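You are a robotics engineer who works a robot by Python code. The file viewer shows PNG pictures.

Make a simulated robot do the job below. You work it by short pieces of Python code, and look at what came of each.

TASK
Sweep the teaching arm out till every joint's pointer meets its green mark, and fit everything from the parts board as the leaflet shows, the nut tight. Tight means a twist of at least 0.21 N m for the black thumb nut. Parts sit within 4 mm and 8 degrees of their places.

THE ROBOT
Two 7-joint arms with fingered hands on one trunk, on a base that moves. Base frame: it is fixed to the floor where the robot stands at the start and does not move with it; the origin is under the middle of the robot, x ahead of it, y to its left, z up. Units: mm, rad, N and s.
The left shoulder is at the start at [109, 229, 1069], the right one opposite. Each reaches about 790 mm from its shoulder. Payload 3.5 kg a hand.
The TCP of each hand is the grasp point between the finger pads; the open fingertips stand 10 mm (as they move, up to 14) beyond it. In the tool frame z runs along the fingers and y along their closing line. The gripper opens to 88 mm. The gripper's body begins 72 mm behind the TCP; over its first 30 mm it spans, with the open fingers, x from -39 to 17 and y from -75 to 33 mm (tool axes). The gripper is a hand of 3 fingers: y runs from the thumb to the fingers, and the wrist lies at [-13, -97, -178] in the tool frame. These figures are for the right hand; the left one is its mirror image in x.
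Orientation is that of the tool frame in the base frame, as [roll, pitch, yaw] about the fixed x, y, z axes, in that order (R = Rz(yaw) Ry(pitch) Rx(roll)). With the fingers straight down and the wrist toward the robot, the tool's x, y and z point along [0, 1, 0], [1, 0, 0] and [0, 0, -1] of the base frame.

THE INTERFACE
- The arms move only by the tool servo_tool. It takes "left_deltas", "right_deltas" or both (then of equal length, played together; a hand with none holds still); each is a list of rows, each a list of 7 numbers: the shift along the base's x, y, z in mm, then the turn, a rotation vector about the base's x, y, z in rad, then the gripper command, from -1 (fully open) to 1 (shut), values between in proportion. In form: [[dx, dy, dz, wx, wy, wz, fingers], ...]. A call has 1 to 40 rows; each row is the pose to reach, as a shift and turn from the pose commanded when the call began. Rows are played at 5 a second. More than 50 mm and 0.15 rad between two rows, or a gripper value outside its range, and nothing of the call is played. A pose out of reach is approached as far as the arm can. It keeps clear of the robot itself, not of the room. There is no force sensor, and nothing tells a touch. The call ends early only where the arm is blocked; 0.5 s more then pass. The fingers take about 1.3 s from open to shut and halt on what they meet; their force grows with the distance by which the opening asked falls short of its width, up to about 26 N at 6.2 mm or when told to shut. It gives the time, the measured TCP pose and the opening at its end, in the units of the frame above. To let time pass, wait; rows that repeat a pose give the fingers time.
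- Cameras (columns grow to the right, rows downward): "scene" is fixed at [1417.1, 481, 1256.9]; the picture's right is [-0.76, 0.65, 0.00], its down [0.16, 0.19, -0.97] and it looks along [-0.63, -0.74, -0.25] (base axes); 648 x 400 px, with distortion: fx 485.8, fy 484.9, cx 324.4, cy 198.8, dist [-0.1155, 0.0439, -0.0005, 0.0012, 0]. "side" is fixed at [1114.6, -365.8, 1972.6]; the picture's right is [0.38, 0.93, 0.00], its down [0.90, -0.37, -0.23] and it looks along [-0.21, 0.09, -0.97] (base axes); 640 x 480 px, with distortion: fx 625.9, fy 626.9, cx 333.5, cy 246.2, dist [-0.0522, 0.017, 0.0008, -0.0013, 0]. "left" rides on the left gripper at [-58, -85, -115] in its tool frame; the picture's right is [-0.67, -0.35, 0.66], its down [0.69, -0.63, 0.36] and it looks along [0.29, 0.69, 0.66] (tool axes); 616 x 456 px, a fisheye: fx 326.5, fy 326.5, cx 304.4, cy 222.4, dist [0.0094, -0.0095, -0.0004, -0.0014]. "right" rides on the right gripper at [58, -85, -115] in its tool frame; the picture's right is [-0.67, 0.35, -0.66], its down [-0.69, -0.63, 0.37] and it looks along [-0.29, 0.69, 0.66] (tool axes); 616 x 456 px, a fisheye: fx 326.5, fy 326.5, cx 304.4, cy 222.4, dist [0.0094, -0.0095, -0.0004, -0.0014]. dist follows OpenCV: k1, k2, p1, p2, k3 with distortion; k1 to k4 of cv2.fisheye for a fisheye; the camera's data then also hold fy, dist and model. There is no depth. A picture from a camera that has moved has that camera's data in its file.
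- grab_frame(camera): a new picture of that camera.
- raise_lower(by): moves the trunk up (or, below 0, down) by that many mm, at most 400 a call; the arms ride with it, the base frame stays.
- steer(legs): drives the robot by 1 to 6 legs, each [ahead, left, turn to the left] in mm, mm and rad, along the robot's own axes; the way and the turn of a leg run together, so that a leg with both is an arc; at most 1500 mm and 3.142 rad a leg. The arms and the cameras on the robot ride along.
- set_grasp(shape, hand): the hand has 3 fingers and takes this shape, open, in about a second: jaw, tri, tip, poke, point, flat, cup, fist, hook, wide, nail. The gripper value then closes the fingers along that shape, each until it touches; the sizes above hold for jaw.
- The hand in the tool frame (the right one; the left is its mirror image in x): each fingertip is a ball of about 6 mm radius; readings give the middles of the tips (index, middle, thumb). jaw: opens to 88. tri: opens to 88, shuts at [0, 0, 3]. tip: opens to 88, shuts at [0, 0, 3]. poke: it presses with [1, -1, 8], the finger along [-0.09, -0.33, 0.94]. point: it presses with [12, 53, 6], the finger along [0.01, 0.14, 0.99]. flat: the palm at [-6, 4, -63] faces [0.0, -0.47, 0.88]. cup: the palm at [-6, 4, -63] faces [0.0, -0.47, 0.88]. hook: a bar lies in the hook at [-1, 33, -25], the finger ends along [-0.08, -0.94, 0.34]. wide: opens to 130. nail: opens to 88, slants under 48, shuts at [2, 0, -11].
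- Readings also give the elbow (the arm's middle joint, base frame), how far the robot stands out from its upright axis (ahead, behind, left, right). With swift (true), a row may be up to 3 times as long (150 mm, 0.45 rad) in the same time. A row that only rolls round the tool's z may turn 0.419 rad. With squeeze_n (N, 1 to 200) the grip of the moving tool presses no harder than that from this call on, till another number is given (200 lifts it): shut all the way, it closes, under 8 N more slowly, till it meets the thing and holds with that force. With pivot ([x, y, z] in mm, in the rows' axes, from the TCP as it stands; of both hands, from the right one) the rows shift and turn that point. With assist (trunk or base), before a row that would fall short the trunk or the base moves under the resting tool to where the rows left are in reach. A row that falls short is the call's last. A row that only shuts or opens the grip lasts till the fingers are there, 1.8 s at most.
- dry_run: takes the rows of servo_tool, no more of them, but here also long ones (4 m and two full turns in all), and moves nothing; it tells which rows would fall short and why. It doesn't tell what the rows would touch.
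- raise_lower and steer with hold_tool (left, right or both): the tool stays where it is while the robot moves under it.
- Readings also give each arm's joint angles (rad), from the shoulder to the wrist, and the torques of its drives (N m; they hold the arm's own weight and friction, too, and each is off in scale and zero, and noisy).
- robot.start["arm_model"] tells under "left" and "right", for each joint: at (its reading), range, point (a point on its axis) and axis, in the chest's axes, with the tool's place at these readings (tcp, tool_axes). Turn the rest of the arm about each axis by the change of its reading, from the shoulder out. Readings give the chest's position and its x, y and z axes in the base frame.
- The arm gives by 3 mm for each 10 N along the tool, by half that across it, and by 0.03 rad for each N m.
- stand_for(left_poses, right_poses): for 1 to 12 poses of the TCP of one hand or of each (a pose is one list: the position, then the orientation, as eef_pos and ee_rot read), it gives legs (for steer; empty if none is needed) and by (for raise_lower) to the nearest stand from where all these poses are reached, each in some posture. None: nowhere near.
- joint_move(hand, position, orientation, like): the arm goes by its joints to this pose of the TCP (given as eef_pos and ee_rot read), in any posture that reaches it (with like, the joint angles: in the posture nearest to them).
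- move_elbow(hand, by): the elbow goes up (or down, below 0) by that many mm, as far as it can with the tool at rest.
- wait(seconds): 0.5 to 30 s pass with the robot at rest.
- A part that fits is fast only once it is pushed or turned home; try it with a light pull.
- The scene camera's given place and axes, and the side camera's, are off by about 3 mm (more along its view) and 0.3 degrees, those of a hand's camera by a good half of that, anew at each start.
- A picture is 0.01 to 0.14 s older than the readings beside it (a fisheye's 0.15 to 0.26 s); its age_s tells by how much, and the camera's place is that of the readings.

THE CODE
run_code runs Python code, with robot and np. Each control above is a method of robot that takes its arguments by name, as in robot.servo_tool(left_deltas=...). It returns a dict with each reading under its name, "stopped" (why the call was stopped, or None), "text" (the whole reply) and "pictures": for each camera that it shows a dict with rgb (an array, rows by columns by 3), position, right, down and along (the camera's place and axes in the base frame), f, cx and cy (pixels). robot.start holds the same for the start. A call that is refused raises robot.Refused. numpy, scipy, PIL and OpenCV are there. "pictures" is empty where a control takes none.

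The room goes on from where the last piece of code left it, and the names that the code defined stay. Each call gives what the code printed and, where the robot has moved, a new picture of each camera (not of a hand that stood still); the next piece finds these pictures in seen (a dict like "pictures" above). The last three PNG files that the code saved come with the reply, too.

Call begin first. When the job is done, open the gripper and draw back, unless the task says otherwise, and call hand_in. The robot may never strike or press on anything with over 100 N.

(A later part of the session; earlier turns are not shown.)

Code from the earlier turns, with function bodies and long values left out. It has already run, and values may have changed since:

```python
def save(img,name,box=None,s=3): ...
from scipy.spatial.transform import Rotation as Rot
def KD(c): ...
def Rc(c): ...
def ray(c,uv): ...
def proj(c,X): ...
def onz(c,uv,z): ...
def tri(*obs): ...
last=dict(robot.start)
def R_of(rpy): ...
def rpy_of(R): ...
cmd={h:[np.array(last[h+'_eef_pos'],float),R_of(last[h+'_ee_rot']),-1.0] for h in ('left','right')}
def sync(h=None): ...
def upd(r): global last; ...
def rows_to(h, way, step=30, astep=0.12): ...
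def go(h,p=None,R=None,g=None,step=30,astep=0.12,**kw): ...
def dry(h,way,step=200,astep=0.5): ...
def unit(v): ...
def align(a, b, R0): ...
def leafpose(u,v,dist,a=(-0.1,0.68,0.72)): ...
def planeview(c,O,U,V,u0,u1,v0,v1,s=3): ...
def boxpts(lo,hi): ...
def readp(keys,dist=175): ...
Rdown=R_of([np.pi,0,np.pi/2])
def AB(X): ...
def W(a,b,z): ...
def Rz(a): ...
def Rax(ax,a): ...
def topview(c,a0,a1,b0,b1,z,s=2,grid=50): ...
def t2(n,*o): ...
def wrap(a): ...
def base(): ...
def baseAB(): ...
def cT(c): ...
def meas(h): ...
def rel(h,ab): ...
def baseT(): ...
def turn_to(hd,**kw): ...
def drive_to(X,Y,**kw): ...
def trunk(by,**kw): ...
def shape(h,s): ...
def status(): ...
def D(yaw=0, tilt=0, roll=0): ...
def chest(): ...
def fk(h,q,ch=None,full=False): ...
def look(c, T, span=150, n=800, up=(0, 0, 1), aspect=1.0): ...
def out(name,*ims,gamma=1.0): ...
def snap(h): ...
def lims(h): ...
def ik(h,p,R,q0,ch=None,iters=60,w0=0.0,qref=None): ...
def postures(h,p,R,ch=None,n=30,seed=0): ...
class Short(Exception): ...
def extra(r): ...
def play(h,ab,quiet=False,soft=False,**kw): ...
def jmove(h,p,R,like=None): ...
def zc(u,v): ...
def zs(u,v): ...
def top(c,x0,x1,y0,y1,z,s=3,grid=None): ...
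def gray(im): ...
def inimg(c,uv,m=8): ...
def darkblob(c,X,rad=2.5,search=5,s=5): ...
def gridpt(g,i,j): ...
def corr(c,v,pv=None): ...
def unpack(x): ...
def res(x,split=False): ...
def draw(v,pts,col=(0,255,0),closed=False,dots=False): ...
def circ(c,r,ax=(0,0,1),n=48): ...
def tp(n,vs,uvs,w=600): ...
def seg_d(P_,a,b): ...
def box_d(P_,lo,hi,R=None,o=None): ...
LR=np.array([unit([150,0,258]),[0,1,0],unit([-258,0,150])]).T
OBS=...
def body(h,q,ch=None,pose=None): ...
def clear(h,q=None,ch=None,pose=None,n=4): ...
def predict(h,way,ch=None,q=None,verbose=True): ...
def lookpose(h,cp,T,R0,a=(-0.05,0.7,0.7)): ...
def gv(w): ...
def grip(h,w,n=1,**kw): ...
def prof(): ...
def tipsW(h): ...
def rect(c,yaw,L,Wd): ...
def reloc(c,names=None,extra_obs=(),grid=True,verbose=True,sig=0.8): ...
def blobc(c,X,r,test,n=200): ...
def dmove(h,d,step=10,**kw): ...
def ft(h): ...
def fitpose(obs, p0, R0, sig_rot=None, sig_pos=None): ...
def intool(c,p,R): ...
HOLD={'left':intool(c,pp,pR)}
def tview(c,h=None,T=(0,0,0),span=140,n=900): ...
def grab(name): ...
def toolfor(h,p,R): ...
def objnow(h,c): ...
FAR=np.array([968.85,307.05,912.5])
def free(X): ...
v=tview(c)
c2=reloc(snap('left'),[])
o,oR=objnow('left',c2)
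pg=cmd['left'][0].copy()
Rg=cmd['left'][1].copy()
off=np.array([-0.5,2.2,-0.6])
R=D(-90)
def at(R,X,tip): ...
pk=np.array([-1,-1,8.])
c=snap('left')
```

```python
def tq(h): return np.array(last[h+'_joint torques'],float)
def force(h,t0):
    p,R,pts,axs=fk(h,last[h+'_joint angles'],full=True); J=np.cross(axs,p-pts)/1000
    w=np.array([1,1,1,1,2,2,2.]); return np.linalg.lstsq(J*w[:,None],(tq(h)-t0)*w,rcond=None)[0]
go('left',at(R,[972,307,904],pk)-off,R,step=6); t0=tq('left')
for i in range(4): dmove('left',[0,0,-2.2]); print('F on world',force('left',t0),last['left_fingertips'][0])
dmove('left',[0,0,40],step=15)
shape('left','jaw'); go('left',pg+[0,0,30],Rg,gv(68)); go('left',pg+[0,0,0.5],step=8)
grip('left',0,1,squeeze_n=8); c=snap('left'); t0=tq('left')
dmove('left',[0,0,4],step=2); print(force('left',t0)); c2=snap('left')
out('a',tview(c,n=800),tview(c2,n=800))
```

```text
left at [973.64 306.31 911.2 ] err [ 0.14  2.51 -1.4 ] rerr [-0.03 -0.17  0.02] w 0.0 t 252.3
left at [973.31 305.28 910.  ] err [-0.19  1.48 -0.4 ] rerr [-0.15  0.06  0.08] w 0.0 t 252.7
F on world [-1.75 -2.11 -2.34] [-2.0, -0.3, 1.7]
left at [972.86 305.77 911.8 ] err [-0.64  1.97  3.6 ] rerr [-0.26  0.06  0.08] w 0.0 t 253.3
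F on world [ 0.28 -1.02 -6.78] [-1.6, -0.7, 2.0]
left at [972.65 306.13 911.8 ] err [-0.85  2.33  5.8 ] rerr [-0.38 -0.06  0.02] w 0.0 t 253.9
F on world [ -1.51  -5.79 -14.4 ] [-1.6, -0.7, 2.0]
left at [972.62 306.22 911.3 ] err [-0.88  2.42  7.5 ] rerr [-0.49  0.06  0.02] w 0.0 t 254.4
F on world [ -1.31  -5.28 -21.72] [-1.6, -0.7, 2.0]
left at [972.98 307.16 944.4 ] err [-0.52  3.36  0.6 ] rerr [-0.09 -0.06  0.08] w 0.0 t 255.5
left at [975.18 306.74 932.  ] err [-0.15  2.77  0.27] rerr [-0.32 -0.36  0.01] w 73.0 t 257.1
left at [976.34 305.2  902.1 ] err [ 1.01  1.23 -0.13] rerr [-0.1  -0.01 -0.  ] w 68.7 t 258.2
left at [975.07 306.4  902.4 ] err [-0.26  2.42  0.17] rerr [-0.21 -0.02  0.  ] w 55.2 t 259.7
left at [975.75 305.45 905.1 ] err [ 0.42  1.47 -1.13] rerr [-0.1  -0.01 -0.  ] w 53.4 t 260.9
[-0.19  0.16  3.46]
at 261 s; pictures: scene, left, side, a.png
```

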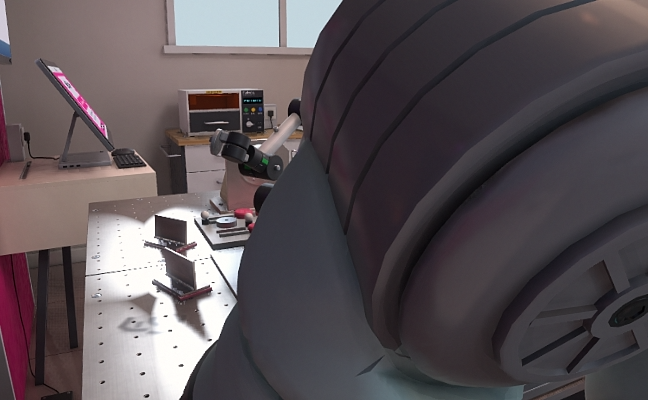

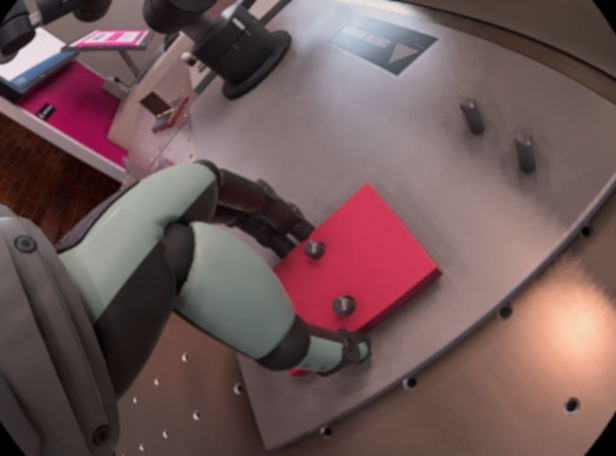

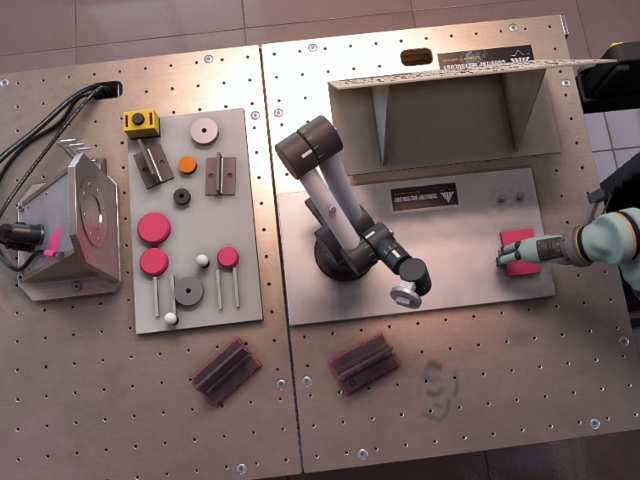

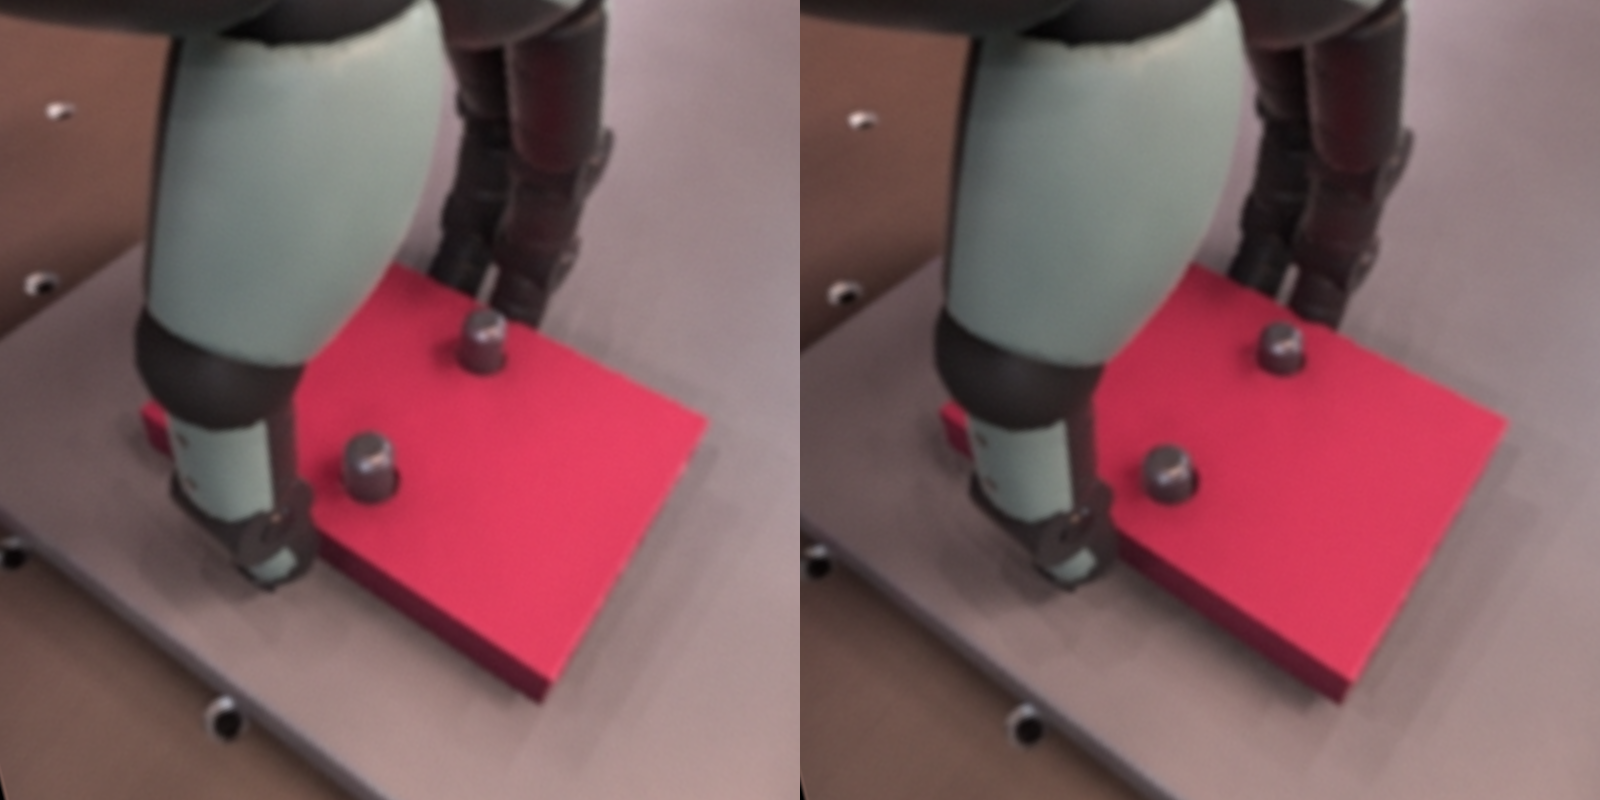

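```python
dmove('left',[0,0,-4],step=2); grip('left',68,2); dmove('left',[0,0,60],step=15); go('left',[1120,330,1100],D(-90),step=40)
ZS=np.array([915,999,1047,1068,1101,1234,1255,1357,1400.]); DX=np.array([125,77,54,46,33,-10,-14,-27,-28.])
def chestfor(x,y,hd,z):
    dx=np.interp(z,ZS,DX); pit=np.arcsin((dx+28)/300); Q=Rz(np.radians(hd))
    return np.array([x,y,z])+Q@[dx,0,0],Q@Rax([0,1,0],pit)
print(chest(),chestfor(*baseT(),chest()[0][2]))
def selfmotion(h,p,R,q,ch=None,n=14,st=0.12):
    # sample the elbow circle around posture q
    out_=[]; q,e,_=ik(h,p,R,q,ch,40)
    if e>2: return out_
    L=lims(h); res=[q]
    for sg in (1,-1):
        qq=q.copy(); pn=None
        for i in range(n):
            P_,R_,pts,axs=fk(h,qq,ch,True); J=np.vstack([np.cross(axs,P_-pts).T/300,axs.T]); nv=np.linalg.svd(J)[2][-1]
            if pn is None: nv=nv*sg
            elif nv@pn<0: nv=-nv
            pn=nv; qq,e,_=ik(h,p,R,np.clip(qq+nv*st*1.5,L[:,0],L[:,1]),ch,15)
            if e>2: break
            res.append(qq)
    for qq in res:
        out_.append((clear(h,qq,ch)[0],round(np.minimum(qq-L[:,0],L[:,1]-qq).min(),2),qq,fk(h,qq,ch,True)[2][3]))
    return out_
for z in (1235,1300,1370):
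    ch=chestfor(*baseT(),z)
    sm=selfmotion('right',np.array([868,307,905.]),D(-90),np.array([1.42,0.57,-1.58,1.76,1.14,-1.51,2.16]),ch)
    sm.sort(key=lambda r:r[3][2])
    print(z)
    for r in sm[::3]: print('   ',r)
```

```text
left at [975.36 306.48 902.4 ] err [0.02 2.51 0.17] rerr [-0.1  -0.01 -0.  ] w 53.4 t 262.1
left at [975.31 306.26 902.2 ] err [-0.02  2.29 -0.03] rerr [-0.1  -0.01 -0.  ] w 71.2 t 263.7
left at [974.26 304.51 959.9 ] err [-1.08  0.53 -2.33] rerr [-0.04  0.16 -0.06] w 69.9 t 265.0
left at [1119.48  330.88 1099.1 ] err [-0.52  0.88 -0.9 ] rerr [-0.21  0.11 -0.04] w 69.9 t 266.7
(array([ 888.18,  800.39, 1235.1 ]), array([[-0.  ,  1.  , -0.  ],
       [-1.  , -0.  , -0.06],
       [-0.06,  0.  ,  1.  ]])) (array([ 891.45,  798.52, 1235.1 ]), array([[-0.  ,  1.  , -0.  ],
       [-1.  , -0.  , -0.06],
       [-0.06,  0.  ,  1.  ]]))
1235
    ((26, 'upper', 'pendant'), np.float64(0.25), array([ 0.45, -0.15, -0.38,  1.69,  0.29, -1.83,  1.05]), array([719.63, 629.58, 967.68]))
    ((-12, 'upper', 'pendant'), np.float64(0.41), array([ 0.52,  0.01, -0.52,  1.7 ,  0.46, -1.89,  1.26]), array([679.02, 603.16, 974.16]))
    ((-4, 'upper', 'pendant'), np.float64(0.64), array([ 0.69,  0.24, -0.75,  1.71,  0.71, -1.9 ,  1.56]), array([ 624.62,  557.19, 1006.22]))
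    ((-13, 'fore', 'leaflet'), np.float64(0.8), array([ 0.91,  0.43, -1.04,  1.72,  0.9 , -1.8 ,  1.83]), array([ 588.76,  509.68, 1064.48]))
    ((-39, 'fore', 'leaflet'), np.float64(0.79), array([ 1.18,  0.54, -1.37,  1.73,  1.03, -1.62,  2.04]), array([ 581.37,  470.82, 1138.08]))
    ((-50, 'fore', 'leaflet'), np.float64(0.79), array([ 1.47,  0.55, -1.72,  1.73,  1.09, -1.39,  2.21]), array([ 602.92,  446.99, 1213.26]))
    ((-16, 'fore', 'leaflet'), np.float64(0.52), array([ 1.74,  0.45, -2.05,  1.72,  1.12, -1.13,  2.38]), array([ 649.72,  440.83, 1280.15]))
    ((15, 'fore', 'leaflet'), np.float64(0.23), array([ 1.97,  0.28, -2.34,  1.71,  1.1 , -0.84,  2.57]), array([ 715.16,  453.83, 1328.66]))
    ((32, 'wrist', 'sup2'), np.float64(0.0), array([ 2.13,  0.07, -2.57,  1.7 ,  0.99, -0.59,  2.82]), array([ 779.78,  480.11, 1349.39]))
1300
    ((31, 'wrist', 'sup2'), np.float64(0.22), array([ 0.36, -0.18, -0.35,  1.5 ,  0.11, -1.52,  0.92]), array([ 724.83,  654.25, 1028.98]))
    ((31, 'wrist', 'sup2'), np.float64(0.37), array([ 0.43, -0.03, -0.51,  1.51,  0.27, -1.59,  1.13]), array([ 685.3 ,  630.02, 1032.23]))
    ((26, 'fore', 'leaflet'), np.float64(0.59), array([ 0.59,  0.19, -0.78,  1.52,  0.5 , -1.62,  1.43]), array([ 633.94,  585.4 , 1057.59]))
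    ((-5, 'fore', 'leaflet'), np.float64(0.76), array([ 0.8 ,  0.36, -1.09,  1.53,  0.7 , -1.57,  1.71]), array([ 601.55,  536.74, 1106.03]))
    ((-29, 'fore', 'leaflet'), np.float64(0.85), array([ 1.06,  0.45, -1.43,  1.53,  0.85, -1.44,  1.96]), array([ 596.31,  493.24, 1169.48]))
    ((-39, 'fore', 'leaflet'), np.float64(0.79), array([ 1.33,  0.44, -1.78,  1.53,  0.95, -1.26,  2.18]), array([ 619.67,  462.82, 1236.36]))
    ((-7, 'fore', 'leaflet'), np.float64(0.45), array([ 1.58,  0.33, -2.12,  1.53,  1.  , -1.03,  2.39]), array([ 668.13,  450.62, 1295.78]))
    ((23, 'fore', 'leaflet'), np.float64(0.14), array([ 1.79,  0.15, -2.42,  1.52,  1.  , -0.78,  2.63]), array([ 733.01,  459.32, 1336.88]))
    ((32, 'wrist', 'sup2'), np.float64(0.0), array([ 1.88,  0.03, -2.57,  1.51,  0.97, -0.65,  2.78]), array([ 769.44,  471.81, 1348.5 ]))
    ((32, 'wrist', 'sup2'), np.float64(0.0), array([ 1.88,  0.03, -2.57,  1.51,  0.97, -0.65,  2.78]), array([ 769.45,  471.82, 1348.51]))
1370
    ((31, 'wrist', 'sup2'), np.float64(0.25), array([ 0.36, -0.15, -0.39,  1.24,  0.01, -1.24,  0.94]), array([ 715.31,  654.22, 1100.96]))
    ((31, 'wrist', 'sup2'), np.float64(0.11), array([ 0.31, -0.29, -0.19,  1.24, -0.14, -1.16,  0.74]), array([ 750.83,  670.72, 1104.81]))
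    ((27, 'fore', 'leaflet'), np.float64(0.52), array([ 0.53,  0.11, -0.79,  1.26,  0.31, -1.32,  1.34]), array([ 653.19,  604.76, 1120.09]))
    ((3, 'fore', 'leaflet'), np.float64(0.66), array([ 0.72,  0.26, -1.12,  1.26,  0.51, -1.31,  1.62]), array([ 625.57,  559.74, 1157.04]))
    ((-18, 'fore', 'leaflet'), np.float64(0.73), array([ 0.95,  0.33, -1.48,  1.27,  0.69, -1.23,  1.89]), array([ 622.23,  516.95, 1207.19]))
    ((-20, 'fore', 'leaflet'), np.float64(0.71), array([ 1.19,  0.3 , -1.84,  1.27,  0.82, -1.09,  2.13]), array([ 645.1 ,  484.81, 1261.25]))
    ((3, 'fore', 'leaflet'), np.float64(0.37), array([ 1.41,  0.19, -2.2 ,  1.26,  0.91, -0.9 ,  2.37]), array([ 690.65,  470.01, 1308.84]))
    ((29, 'fore', 'leaflet'), np.float64(0.03), array([ 1.58,  0.01, -2.53,  1.25,  0.96, -0.69,  2.63]), array([ 749.32,  475.96, 1340.01]))
    ((31, 'fore', 'leaflet'), np.float64(0.0), array([ 1.6 , -0.02, -2.57,  1.25,  0.96, -0.66,  2.66]), array([ 755.85,  477.79, 1342.09]))
    ((31, 'fore', 'leaflet'), np.float64(0.0), array([ 1.6 , -0.02, -2.57,  1.25,  0.96, -0.66,  2.66]), array([ 755.85,  477.79, 1342.09]))
at 267 s; pictures: scene, left, side
```

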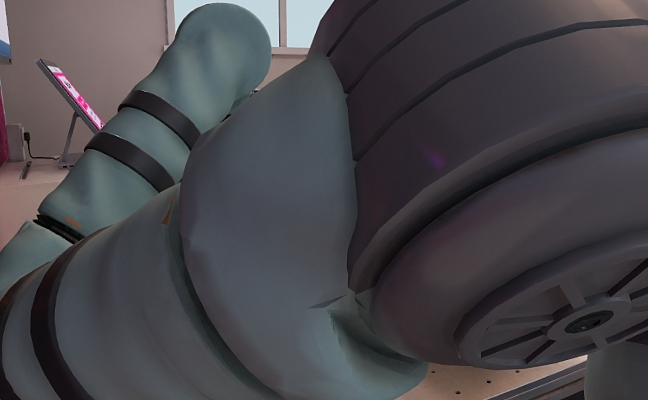

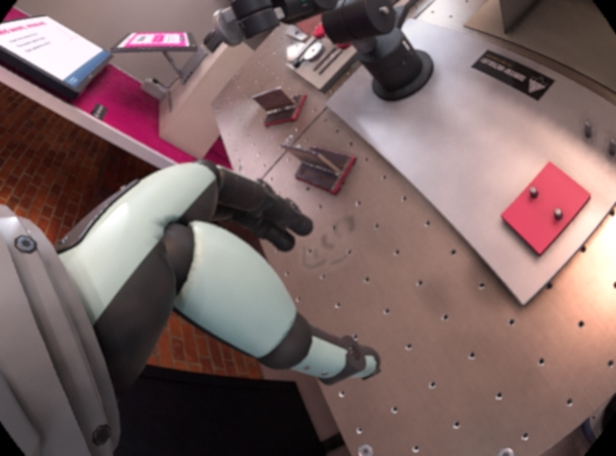

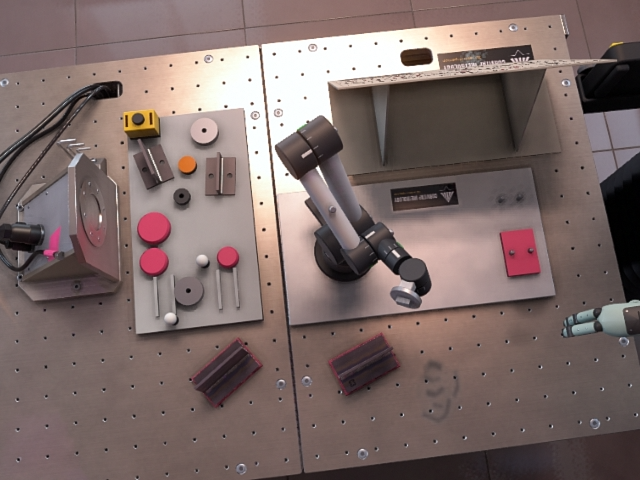

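```python
nb=unit([190,0,85])
def sup(y): return lambda P_:np.max([box_d(P_,[600,y-3,880],[785,y+3,1075]),(P_-[592,0,886])@LR[:,2]-4,(P_-[785,0,882])@nb],axis=0)
OBS['sup1']=sup(87); OBS['sup2']=sup(333)
c=grab('right'); v=tview(c); out('a',v)
predict('right',[([700,430,1330],D(-90)),([900,440,1150],D(-90)),([940,430,1000],D(-90)),([940,430,892],D(-90))])
predict('left',[([940,430,1000],D(-90)),([940,430,892],D(-90)),([940,430,1000],D(-90)),([868,307,960],D(-90)),([868,307,902],D(-90))])
```

```text
pred right err 0.0 margin 0.22 q [ 1.55  0.26 -1.82  1.88  1.23 -1.71  2.72] elbow [ 689.83  445.85 1209.81] [(0, 'fore', 'leaflet'), (26, 'upper', 'leaflet'), (45, 'palm', 'table'), (90, 'wrist', 'table')]
pred left err 0.0 margin 0.0 q [ 0.89  0.25 -0.98  1.59  0.82 -1.85  1.79] elbow [1143.4   515.21 1046.18] [(45, 'palm', 'table'), (54, 'cam', 'sup2'), (65, 'cam', 'leaflet'), (82, 'palm', 'sup2')]
at 267 s; pictures: a.png
```

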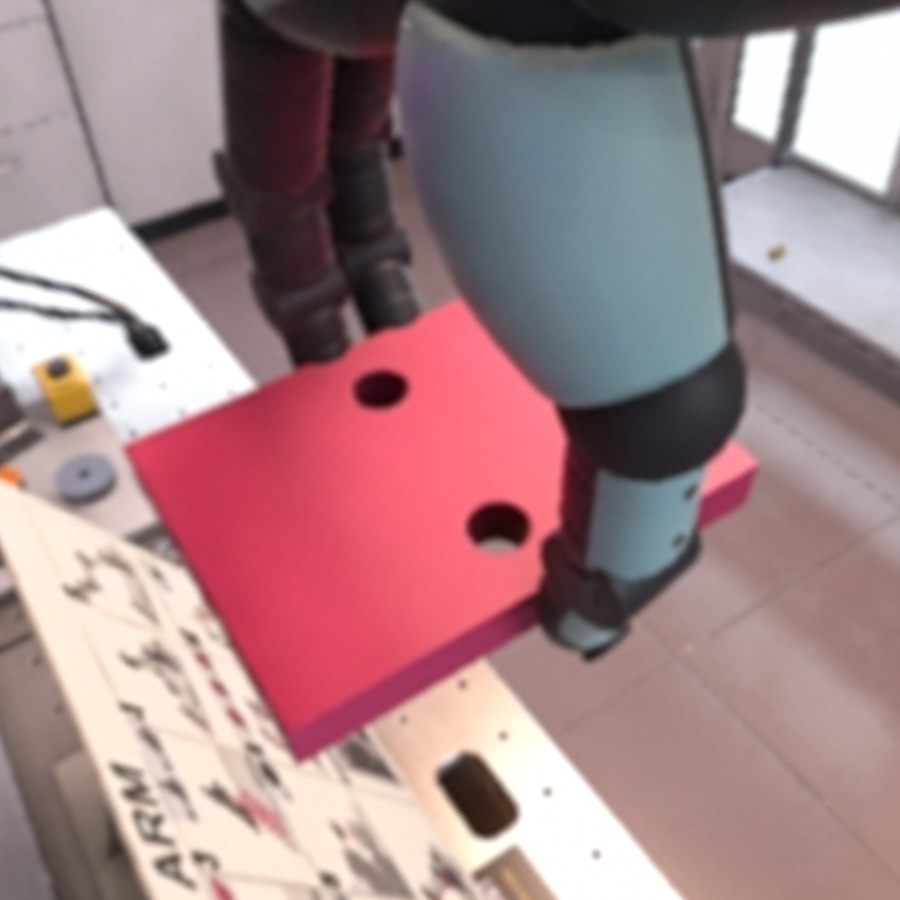

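```python
go('left',[1180,380,1150],D(-90))
drive_to(885,920)
c=grab('right'); v=tview(c); tp_,tR=c['tool']
pp,pR=fitpose([(v,(28.8,39.8,0),(127,446)),(v,(-28.8,39.8,0),(292,733)),(v,(-28.8,-39.8,0),(760,462)),(v,(17,0,0),(380,389)),(v,(-17,0,0),(498,527)),(v,(-28.8,39.8,-8),(299,763))],tp_,tR@Rdown.T)
HOLD['right']=intool(c,pp,pR); print(HOLD['right'])
predict('right',[([850,480,1200],D(-90)),([920,430,1000],D(-90)),([920,430,892],D(-90))])
predict('left',[([920,430,1000],D(-90)),([920,430,892],D(-90)),([920,430,1000],D(-90)),([868,307,960],D(-90)),([868,307,902],D(-90))])
```

```text
left at [1180.25  382.59 1150.7 ] err [0.25 2.59 0.7 ] rerr [-0.38  0.11  0.02] w 69.9 t 268.0
base [880.75 924.39 -89.88]
fit p [ 660.99  479.84 1380.12] rpy [ -2.06  -4.97 -90.1 ] res mm [0.22 0.28 0.14 0.25 0.23 0.32]
(array([ 2.22,  0.2 , -0.12]), array([[-0.01,  1.  ,  0.04],
       [ 1.  ,  0.01, -0.01],
       [-0.01,  0.04, -1.  ]]))
pred right err 0.0 margin 0.48 q [ 1.41  0.35 -1.62  1.53  1.11 -1.46  2.17] elbow [ 645.79  574.91 1178.83] [(45, 'palm', 'table'), (78, 'fore', 'leaflet'), (90, 'wrist', 'table'), (103, 'cam', 'table')]
pred left err 0.0 margin 0.21 q [ 1.13  0.14 -0.9   0.94  0.78 -1.37  1.38] elbow [1084.62  605.2  1100.76] [(45, 'palm', 'table'), (54, 'cam', 'sup2'), (65, 'cam', 'leaflet'), (82, 'palm', 'sup2')]
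at 269 s; pictures: scene, right, left, side
```

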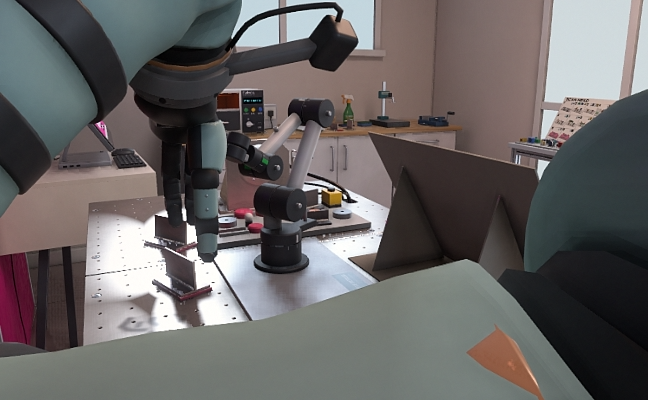

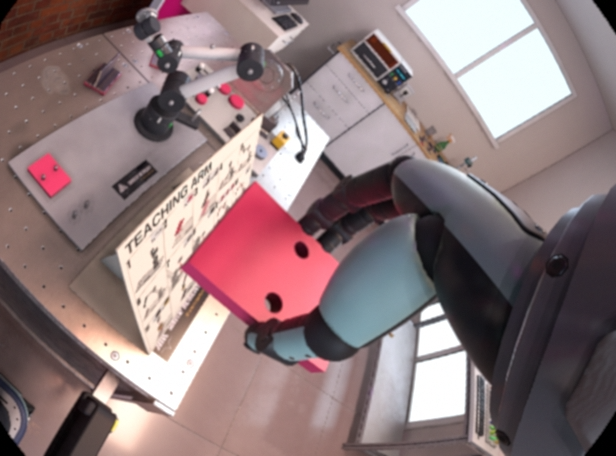

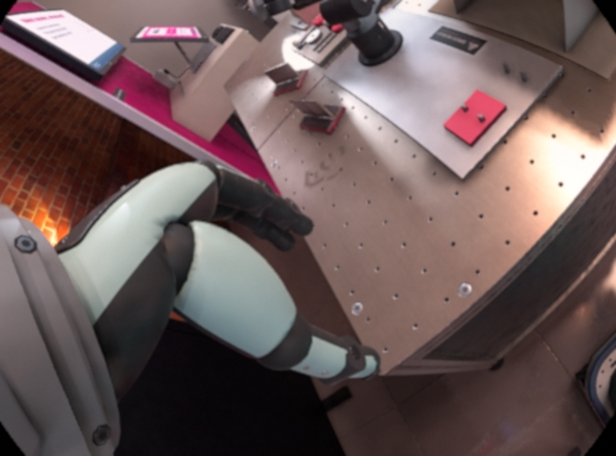

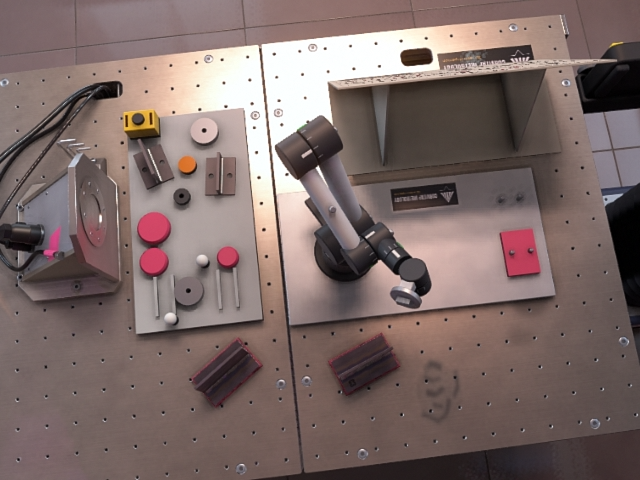

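```python
def touch(h,d,maxd,step=1.5,F=5,verbose=False,e_thr=None):
    d=unit(d); t0=tq(h); e0=(meas(h)[0]-cmd[h][0])@d; s=0; log=[]
    while s<maxd-1e-6:
        dmove(h,d*step,quiet=True); s+=step
        f=force(h,t0)@d; e=e0-(meas(h)[0]-cmd[h][0])@d; log.append((round(s,1),round(float(f),1),round(float(e),1)))
        if (f+e*3.3)/2>F: break
    print('touch',log if verbose else log[-4:],'at',meas(h)[0])
    return s<maxd-1e-6
go('right',[850,480,1200],D(-90),step=40); print(clear('right'))
p,R=toolfor('right',[942,425,1000],Rz(-np.pi/2)); go('right',p,R); print(clear('right'))
p,R=toolfor('right',[942,425,897],Rz(-np.pi/2)); go('right',p,R,step=20); print(clear('right'))
touch('right',[0,0,-1],12,F=3.5)
dmove('right',[0,0,0.8]); grip('right',72,2); dmove('right',[0,0,80],step=20)
go('right',[850,520,1200],D(-90),step=40); go('right',[700,560,1300],D(-90),step=40)
```

```text
right at [ 852.01  487.01 1202.7 ] err [2.01 7.01 2.7 ] rerr [-0.61 -0.17 -0.04] w 48.1 t 271.8
[(145, 'palm', 'leaflet'), (194, 'wrist', 'leaflet'), (228, 'palm', 'sup2'), (245, 'fore', 'leaflet')]
right at [ 939.28  431.38 1000.7 ] err [-0.51  6.19  0.9 ] rerr [-0.47 -0.06  0.29] w 48.1 t 274.0
[(101, 'fore', 'leaflet'), (146, 'upper', 'leaflet'), (147, 'wrist', 'leaflet'), (156, 'palm', 'table')]
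right at [939.86 430.81 899.7 ] err [0.07 5.63 2.9 ] rerr [-0.47 -0.06  0.29] w 48.6 t 275.7
[(53, 'palm', 'table'), (88, 'fore', 'leaflet'), (98, 'wrist', 'table'), (114, 'cam', 'table')]
touch [(6.0, -0.6, -0.3), (7.5, 0.4, -0.9), (9.0, 2.4, 0.4), (10.5, 5.2, 1.5)] at [938.03 431.02 890.7 ]
right at [937.99 430.8  890.8 ] err [-1.8   5.62  3.7 ] rerr [-0.65 -0.    0.17] w 48.8 t 279.7
right at [938.22 431.08 890.3 ] err [-1.57  5.89  3.2 ] rerr [-0.65 -0.    0.17] w 74.7 t 281.4
right at [938.63 432.55 969.5 ] err [-1.15  7.36  2.4 ] rerr [-0.65 -0.    0.17] w 72.3 t 282.6
right at [ 849.26  527.71 1202.3 ] err [-0.74  7.71  2.3 ] rerr [-0.55 -0.11  0.08] w 72.3 t 285.0
right at [ 699.24  566.   1301.  ] err [-0.76  6.    1.  ] rerr [-0.55 -0.17  0.08] w 72.3 t 286.6
at 287 s; pictures: scene, right, left, side
```

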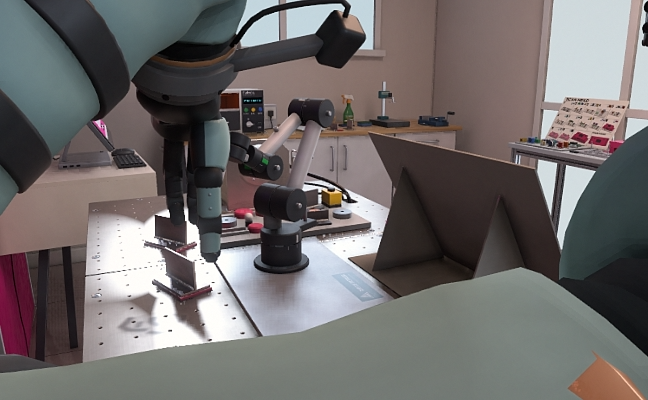

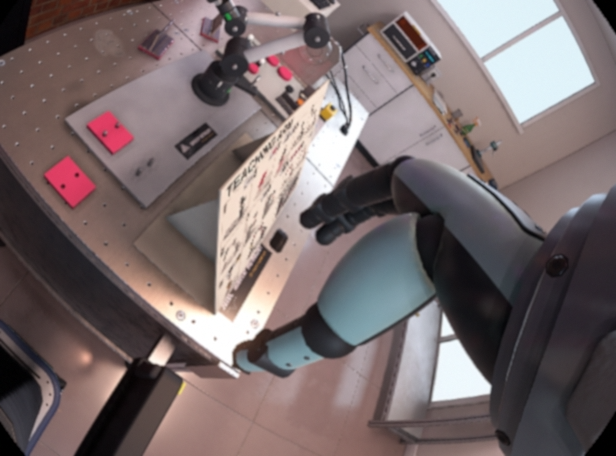

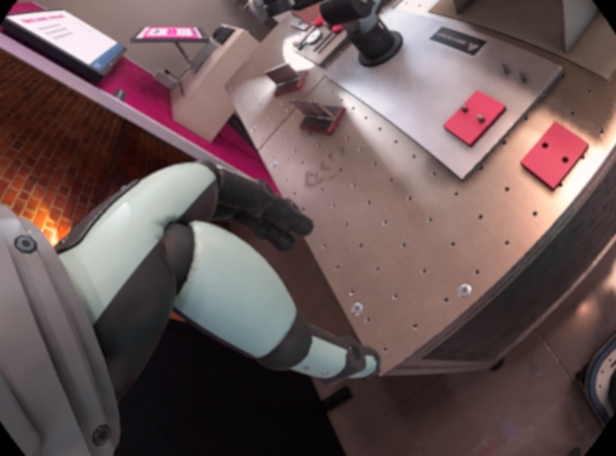

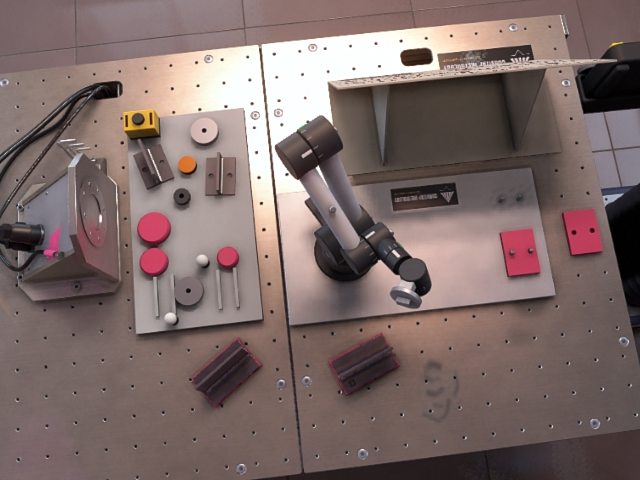

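```python
def anchor(h,c=None,k=1.0):
    p,R=(c['tool'] if c is not None else meas(h))
    cmd[h][0]=cmd[h][0]+k*(p-cmd[h][0]); cmd[h][1]=Rot.from_rotvec(k*Rot.from_matrix(R@cmd[h][1].T).as_rotvec()).as_matrix()@cmd[h][1]
go('left',[1000,430,1020],D(-90),gv(68),step=40); anchor('left')
go('left',[945,431,930],D(-90),step=20)
c=reloc(snap('left'),[]); anchor('left',c,0.8)
v=look(c,[940,431,890],140,900); out('a',v)
```

```text
left at [ 998.97  436.1  1023.6 ] err [-1.03  6.1   3.6 ] rerr [-0.38 -0.06 -0.04] w 69.9 t 288.4
left at [944.5  430.58 930.1 ] err [-0.5  -0.42  0.1 ] rerr [-0.38 -0.06 -0.04] w 69.9 t 290.2
reloc n 5 [-0.72 -0.19 -0.24] [0.01 0.02 0.02] rms 0.16595258904130772 tcp [943.53 429.99 929.67] tcp-cmd [-1.47 -1.01 -0.33]
at 291 s; pictures: scene, left, side, a.png
```

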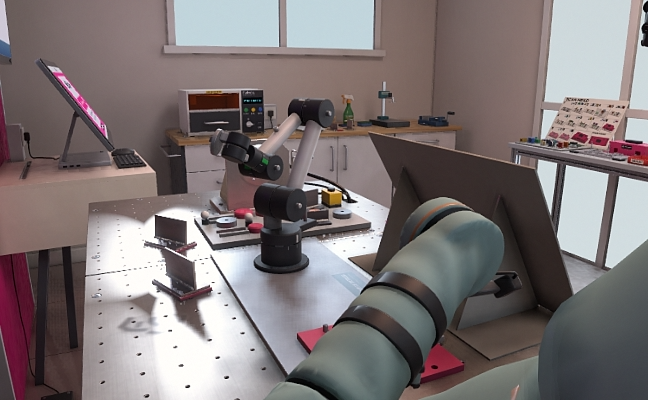

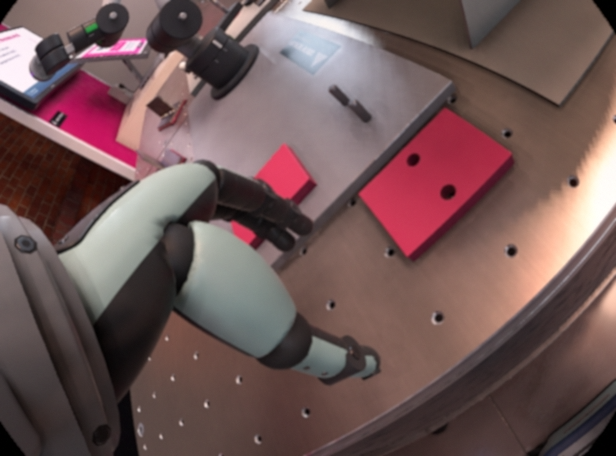

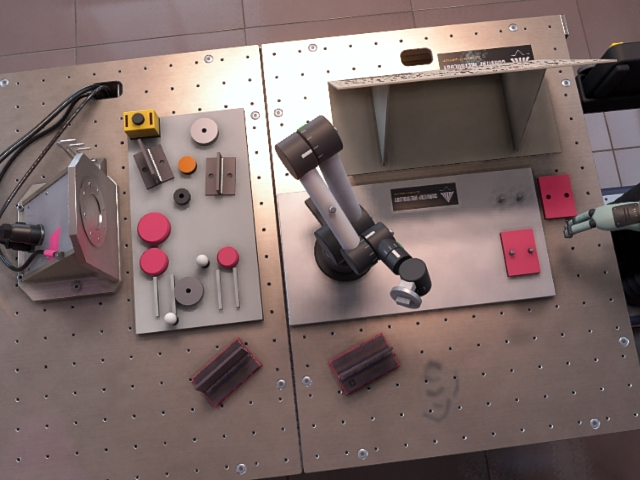

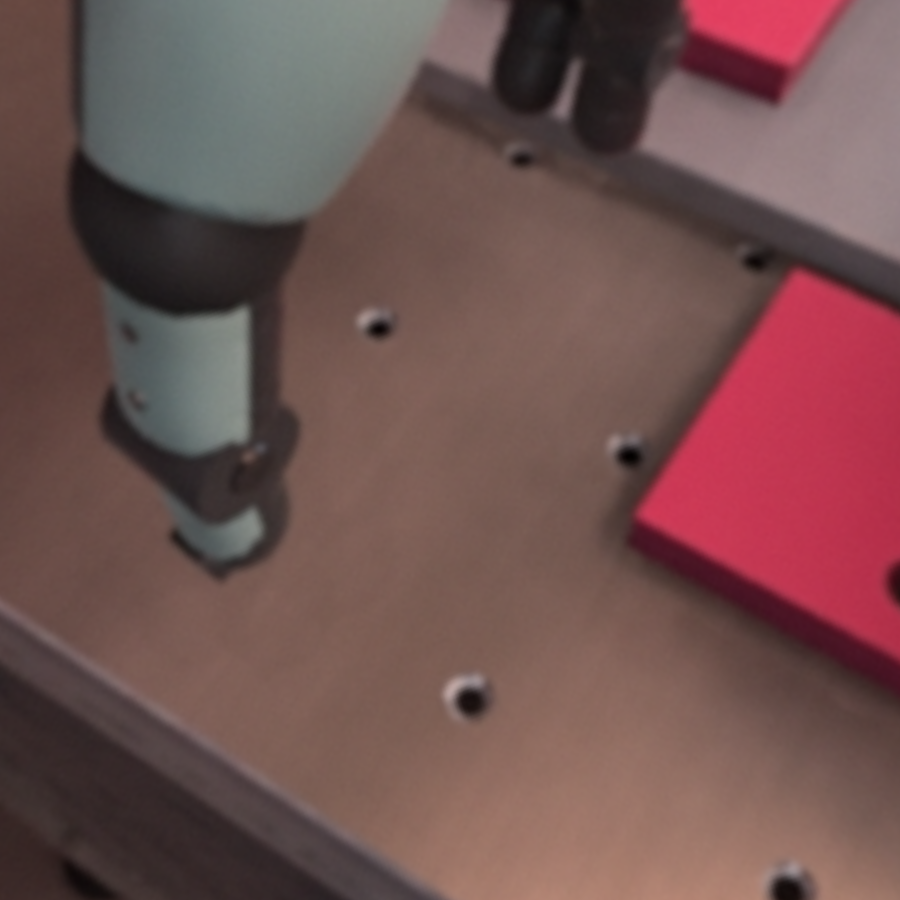

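```python
upd(robot.wait(seconds=2))
c=reloc(snap('left'),[]); S=grab('side')
v=look(c,[870,400,890],150,900); out('a',v); out('b',top(S,780,1060,240,500,890,3,20))
```

```text
reloc n 5 [-0.7  -0.14 -0.22] [0.01 0.01 0.02] rms 0.1469040918745866 tcp [943.61 430.02 929.75] tcp-cmd [-0.21 -0.18  0.01]
at 293 s; pictures: scene, side, a.png, b.png
```

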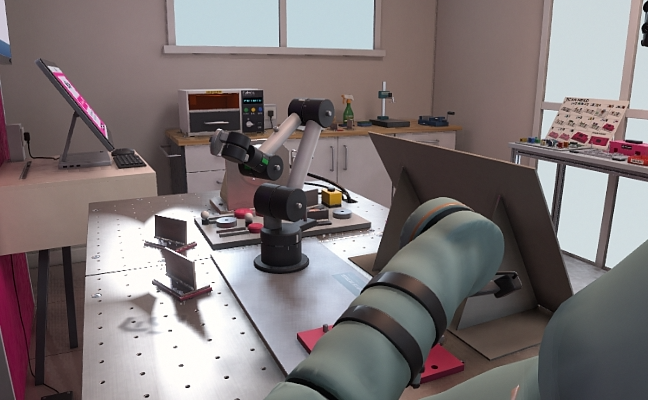

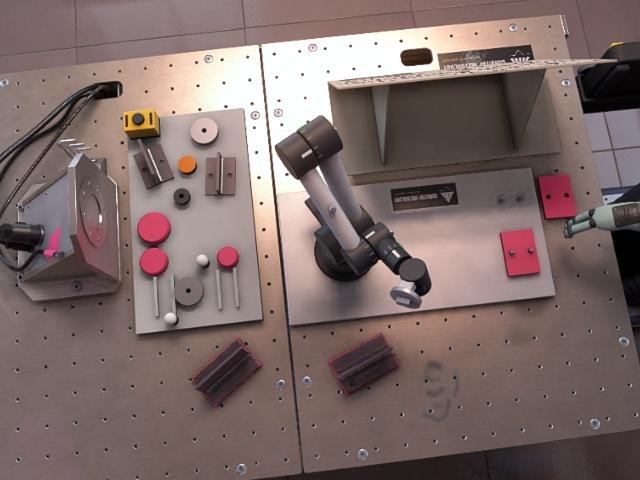

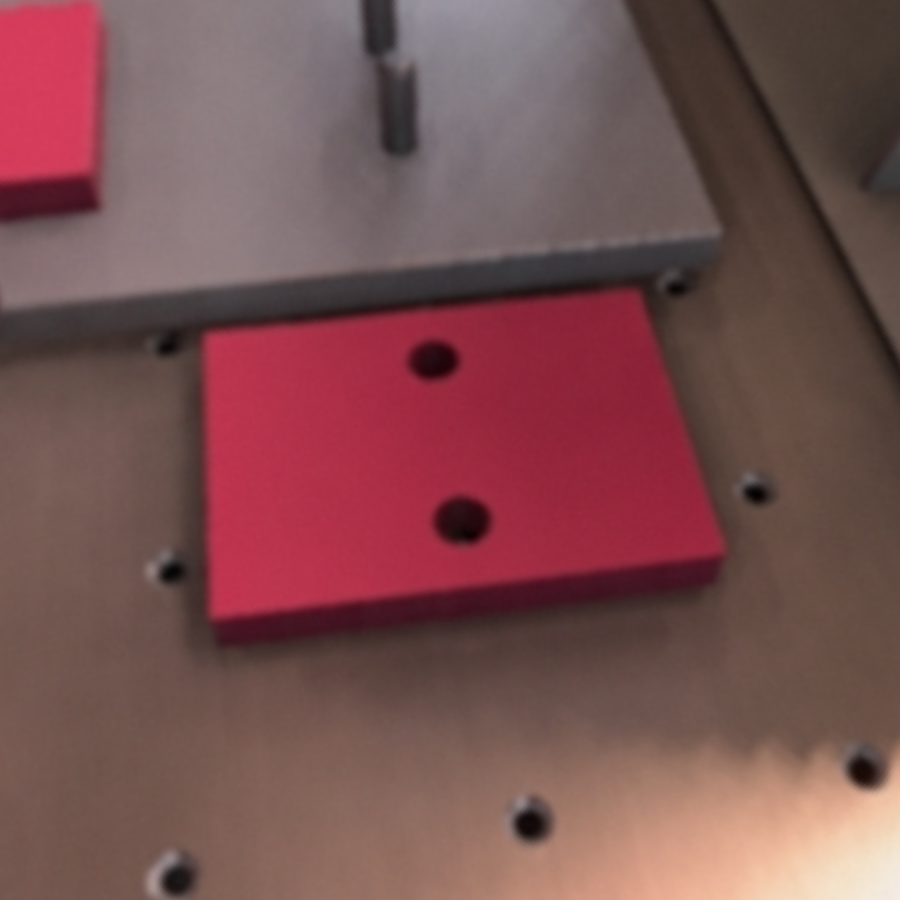

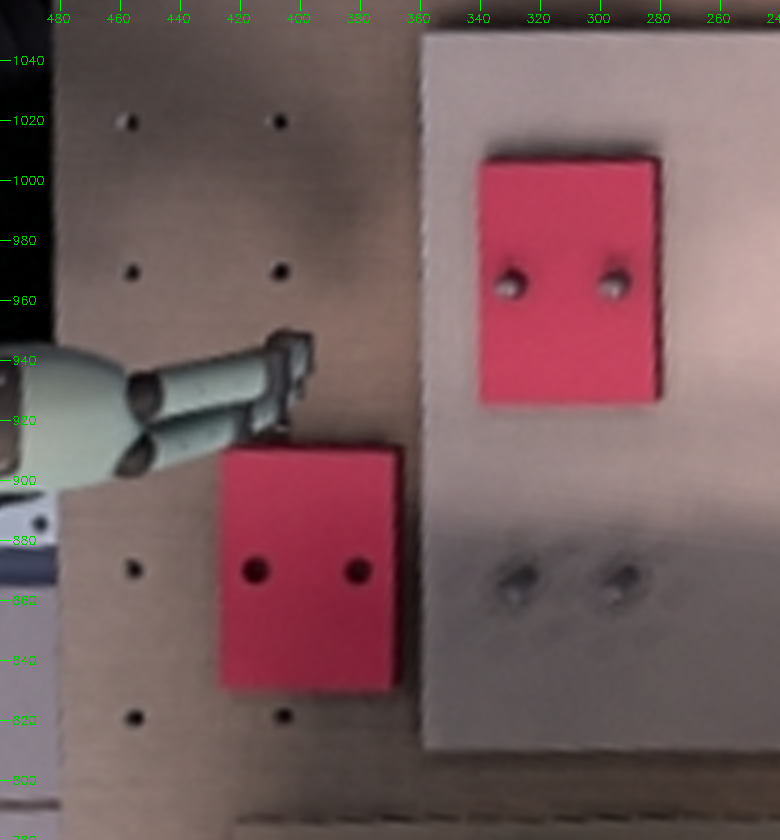

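```python
pp,pR=fitpose([(v,(28.8,39.8,0),(201,332)),(v,(28.8,-39.8,0),(641,286)),(v,(-28.8,39.8,0),(209,617)),(v,(-28.8,-39.8,0),(726,551)),(v,(17,0,0),(433,359)),(v,(-17,0,0),(462,520))],np.array([870,397,890.]),Rz(-np.pi/2),sig_rot=[0.3,0.3,10])
hole=pp+pR@[-17,0,0]; print(hole)
dmove('left',[0,0,25]); shape('left','poke'); robot.wait(seconds=0.5)
tipc=np.array([-2,-0.5,2.])
R=D(-90)
go('left',at(R,hole+[0,0,30],tipc),R,step=20); go('left',at(R,hole+[0,0,10],tipc),step=8); ft('left'); print(clear('left'))
touch('left',[0,0,-1],10,step=1.2,F=3.5)
c=snap('left'); out('a',tview(c))
```

```text
fit p [870.24 398.23 891.94] rpy [ -0.06  -0.12 -90.5 ] res mm [0.27 0.41 0.14 0.36 0.18 0.17]
[870.39 415.23 891.9 ]
left at [944.31 430.52 954.6 ] err [ 0.48  0.33 -0.14] rerr [-0.11 -0.01 -0.05] w 69.9 t 294.1
left at [872.45 414.85 922.9 ] err [ 0.06  0.12 -1.  ] rerr [0.38 0.   0.14] w 0.0 t 297.5
left at [871.22 416.26 903.9 ] err [-1.18  1.54 -0.  ] rerr [0.38 0.06 0.13] w 0.0 t 298.9
left tips [[-1.2, 0.8, 3.0], [6.9, -3.2, -39.5], [-5.3, -1.8, -33.9]] w 0.0 tq [15.6, 0.36, 3.49, 5.53, -0.18, 0.12, 0.03]
[(59, 'palm', 'table'), (92, 'palm', 'sup2'), (104, 'wrist', 'table'), (116, 'cam', 'table')]
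touch [(2.4, 0.1, 1.1), (3.6, 0.2, 0.6), (4.8, 0.6, 0.3), (6.0, 1.2, 1.8)] at [873.74 414.69 899.7 ]
at 302 s; pictures: scene, left, side, a.png
```

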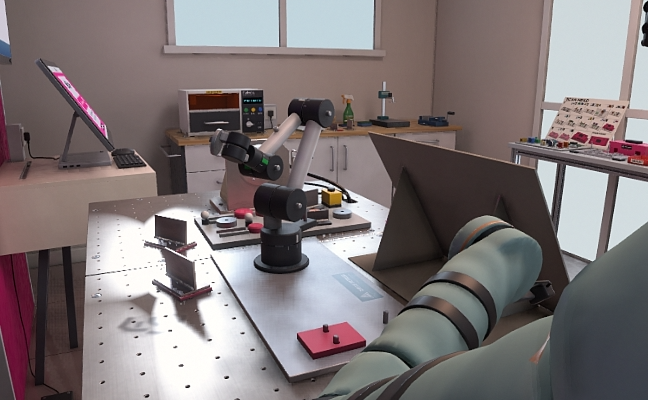

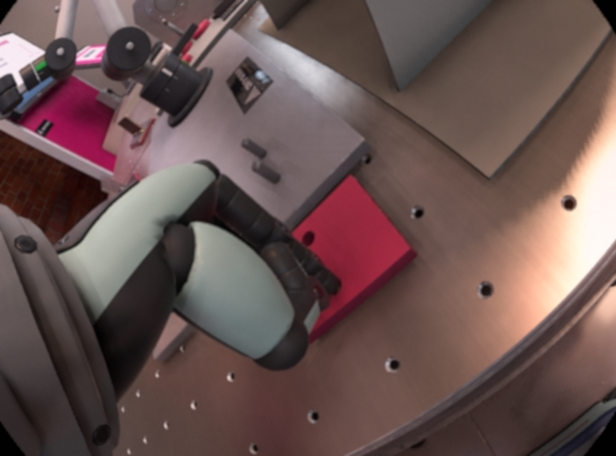

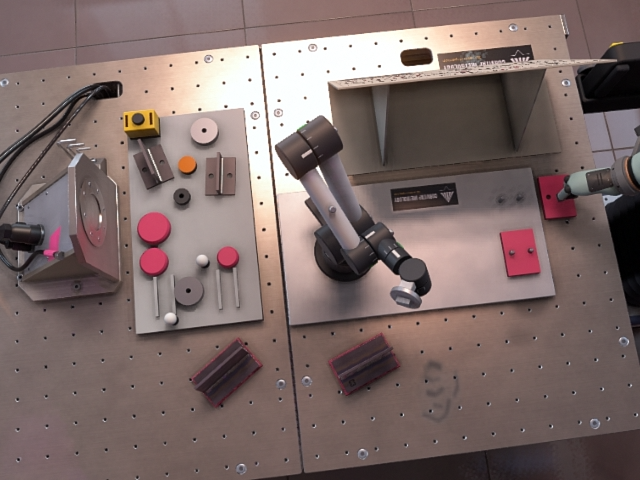

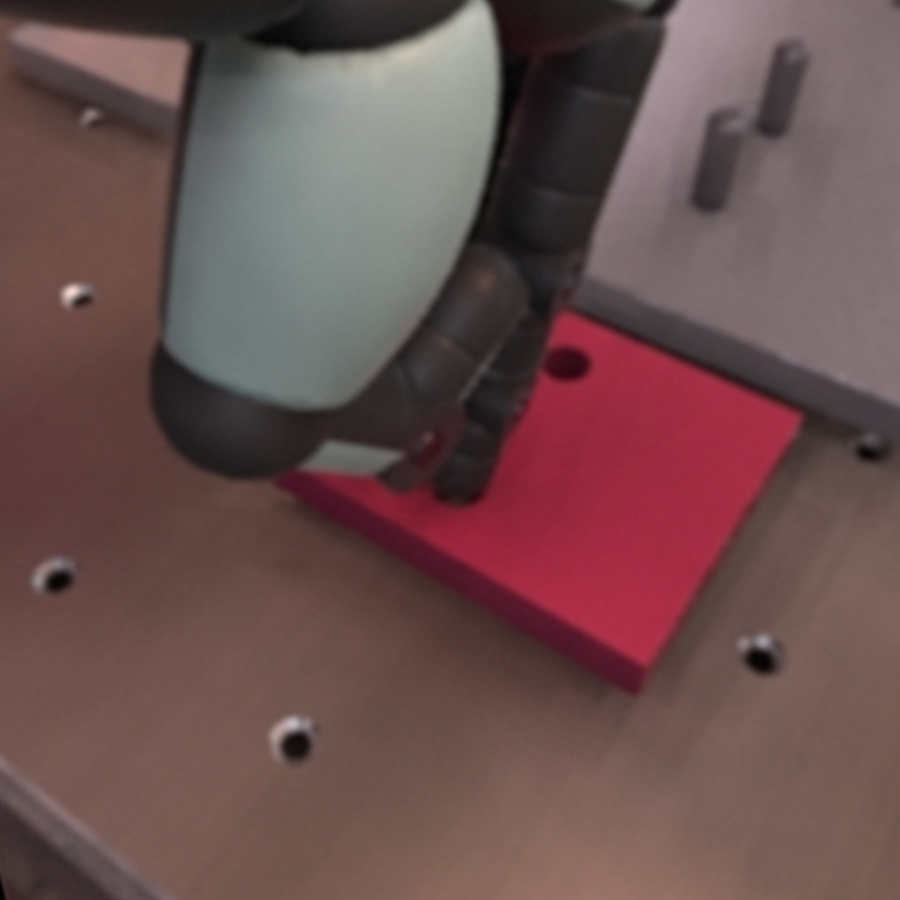

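```python
dmove('left',[0,0,-0.7]); dmove('left',[0,22,0],step=3); ft('left')
dmove('left',[0,0,50],step=10); shape('left','jaw'); go('left',[885,420,945],D(-90),gv(68))
c=reloc(snap('left'),[]); anchor('left',c,0.8)
v=look(c,[870,420,890],150,900); out('a',v)
```

```text
left at [872.   414.61 898.7 ] err [-0.4  -0.11  1.5 ] rerr [0.32 0.11 0.08] w 0.0 t 302.6
left at [872.46 438.56 897.6 ] err [0.07 1.83 0.4 ] rerr [0.26 0.17 0.08] w 0.0 t 304.5
left tips [[-2.0, -0.7, 2.6], [6.9, -3.2, -39.5], [-5.3, -1.8, -33.9]] w 0.0 tq [14.46, -0.49, 3.41, 5.13, -0.16, 0.18, -0.06]
left at [872.21 437.24 949.9 ] err [-0.18  0.51  2.7 ] rerr [0.32 0.17 0.08] w 0.0 t 305.9
left at [885.53 419.3  944.9 ] err [ 0.53 -0.7  -0.1 ] rerr [0.32 0.17 0.08] w 69.0 t 307.6
reloc n 6 [-1.26  0.63  0.76] [ 0.01 -0.01 -0.02] rms 0.2114981565755616 tcp [884.45 420.09 945.26] tcp-cmd [-0.55  0.09  0.26]
at 308 s; pictures: scene, left, side, a.png
```

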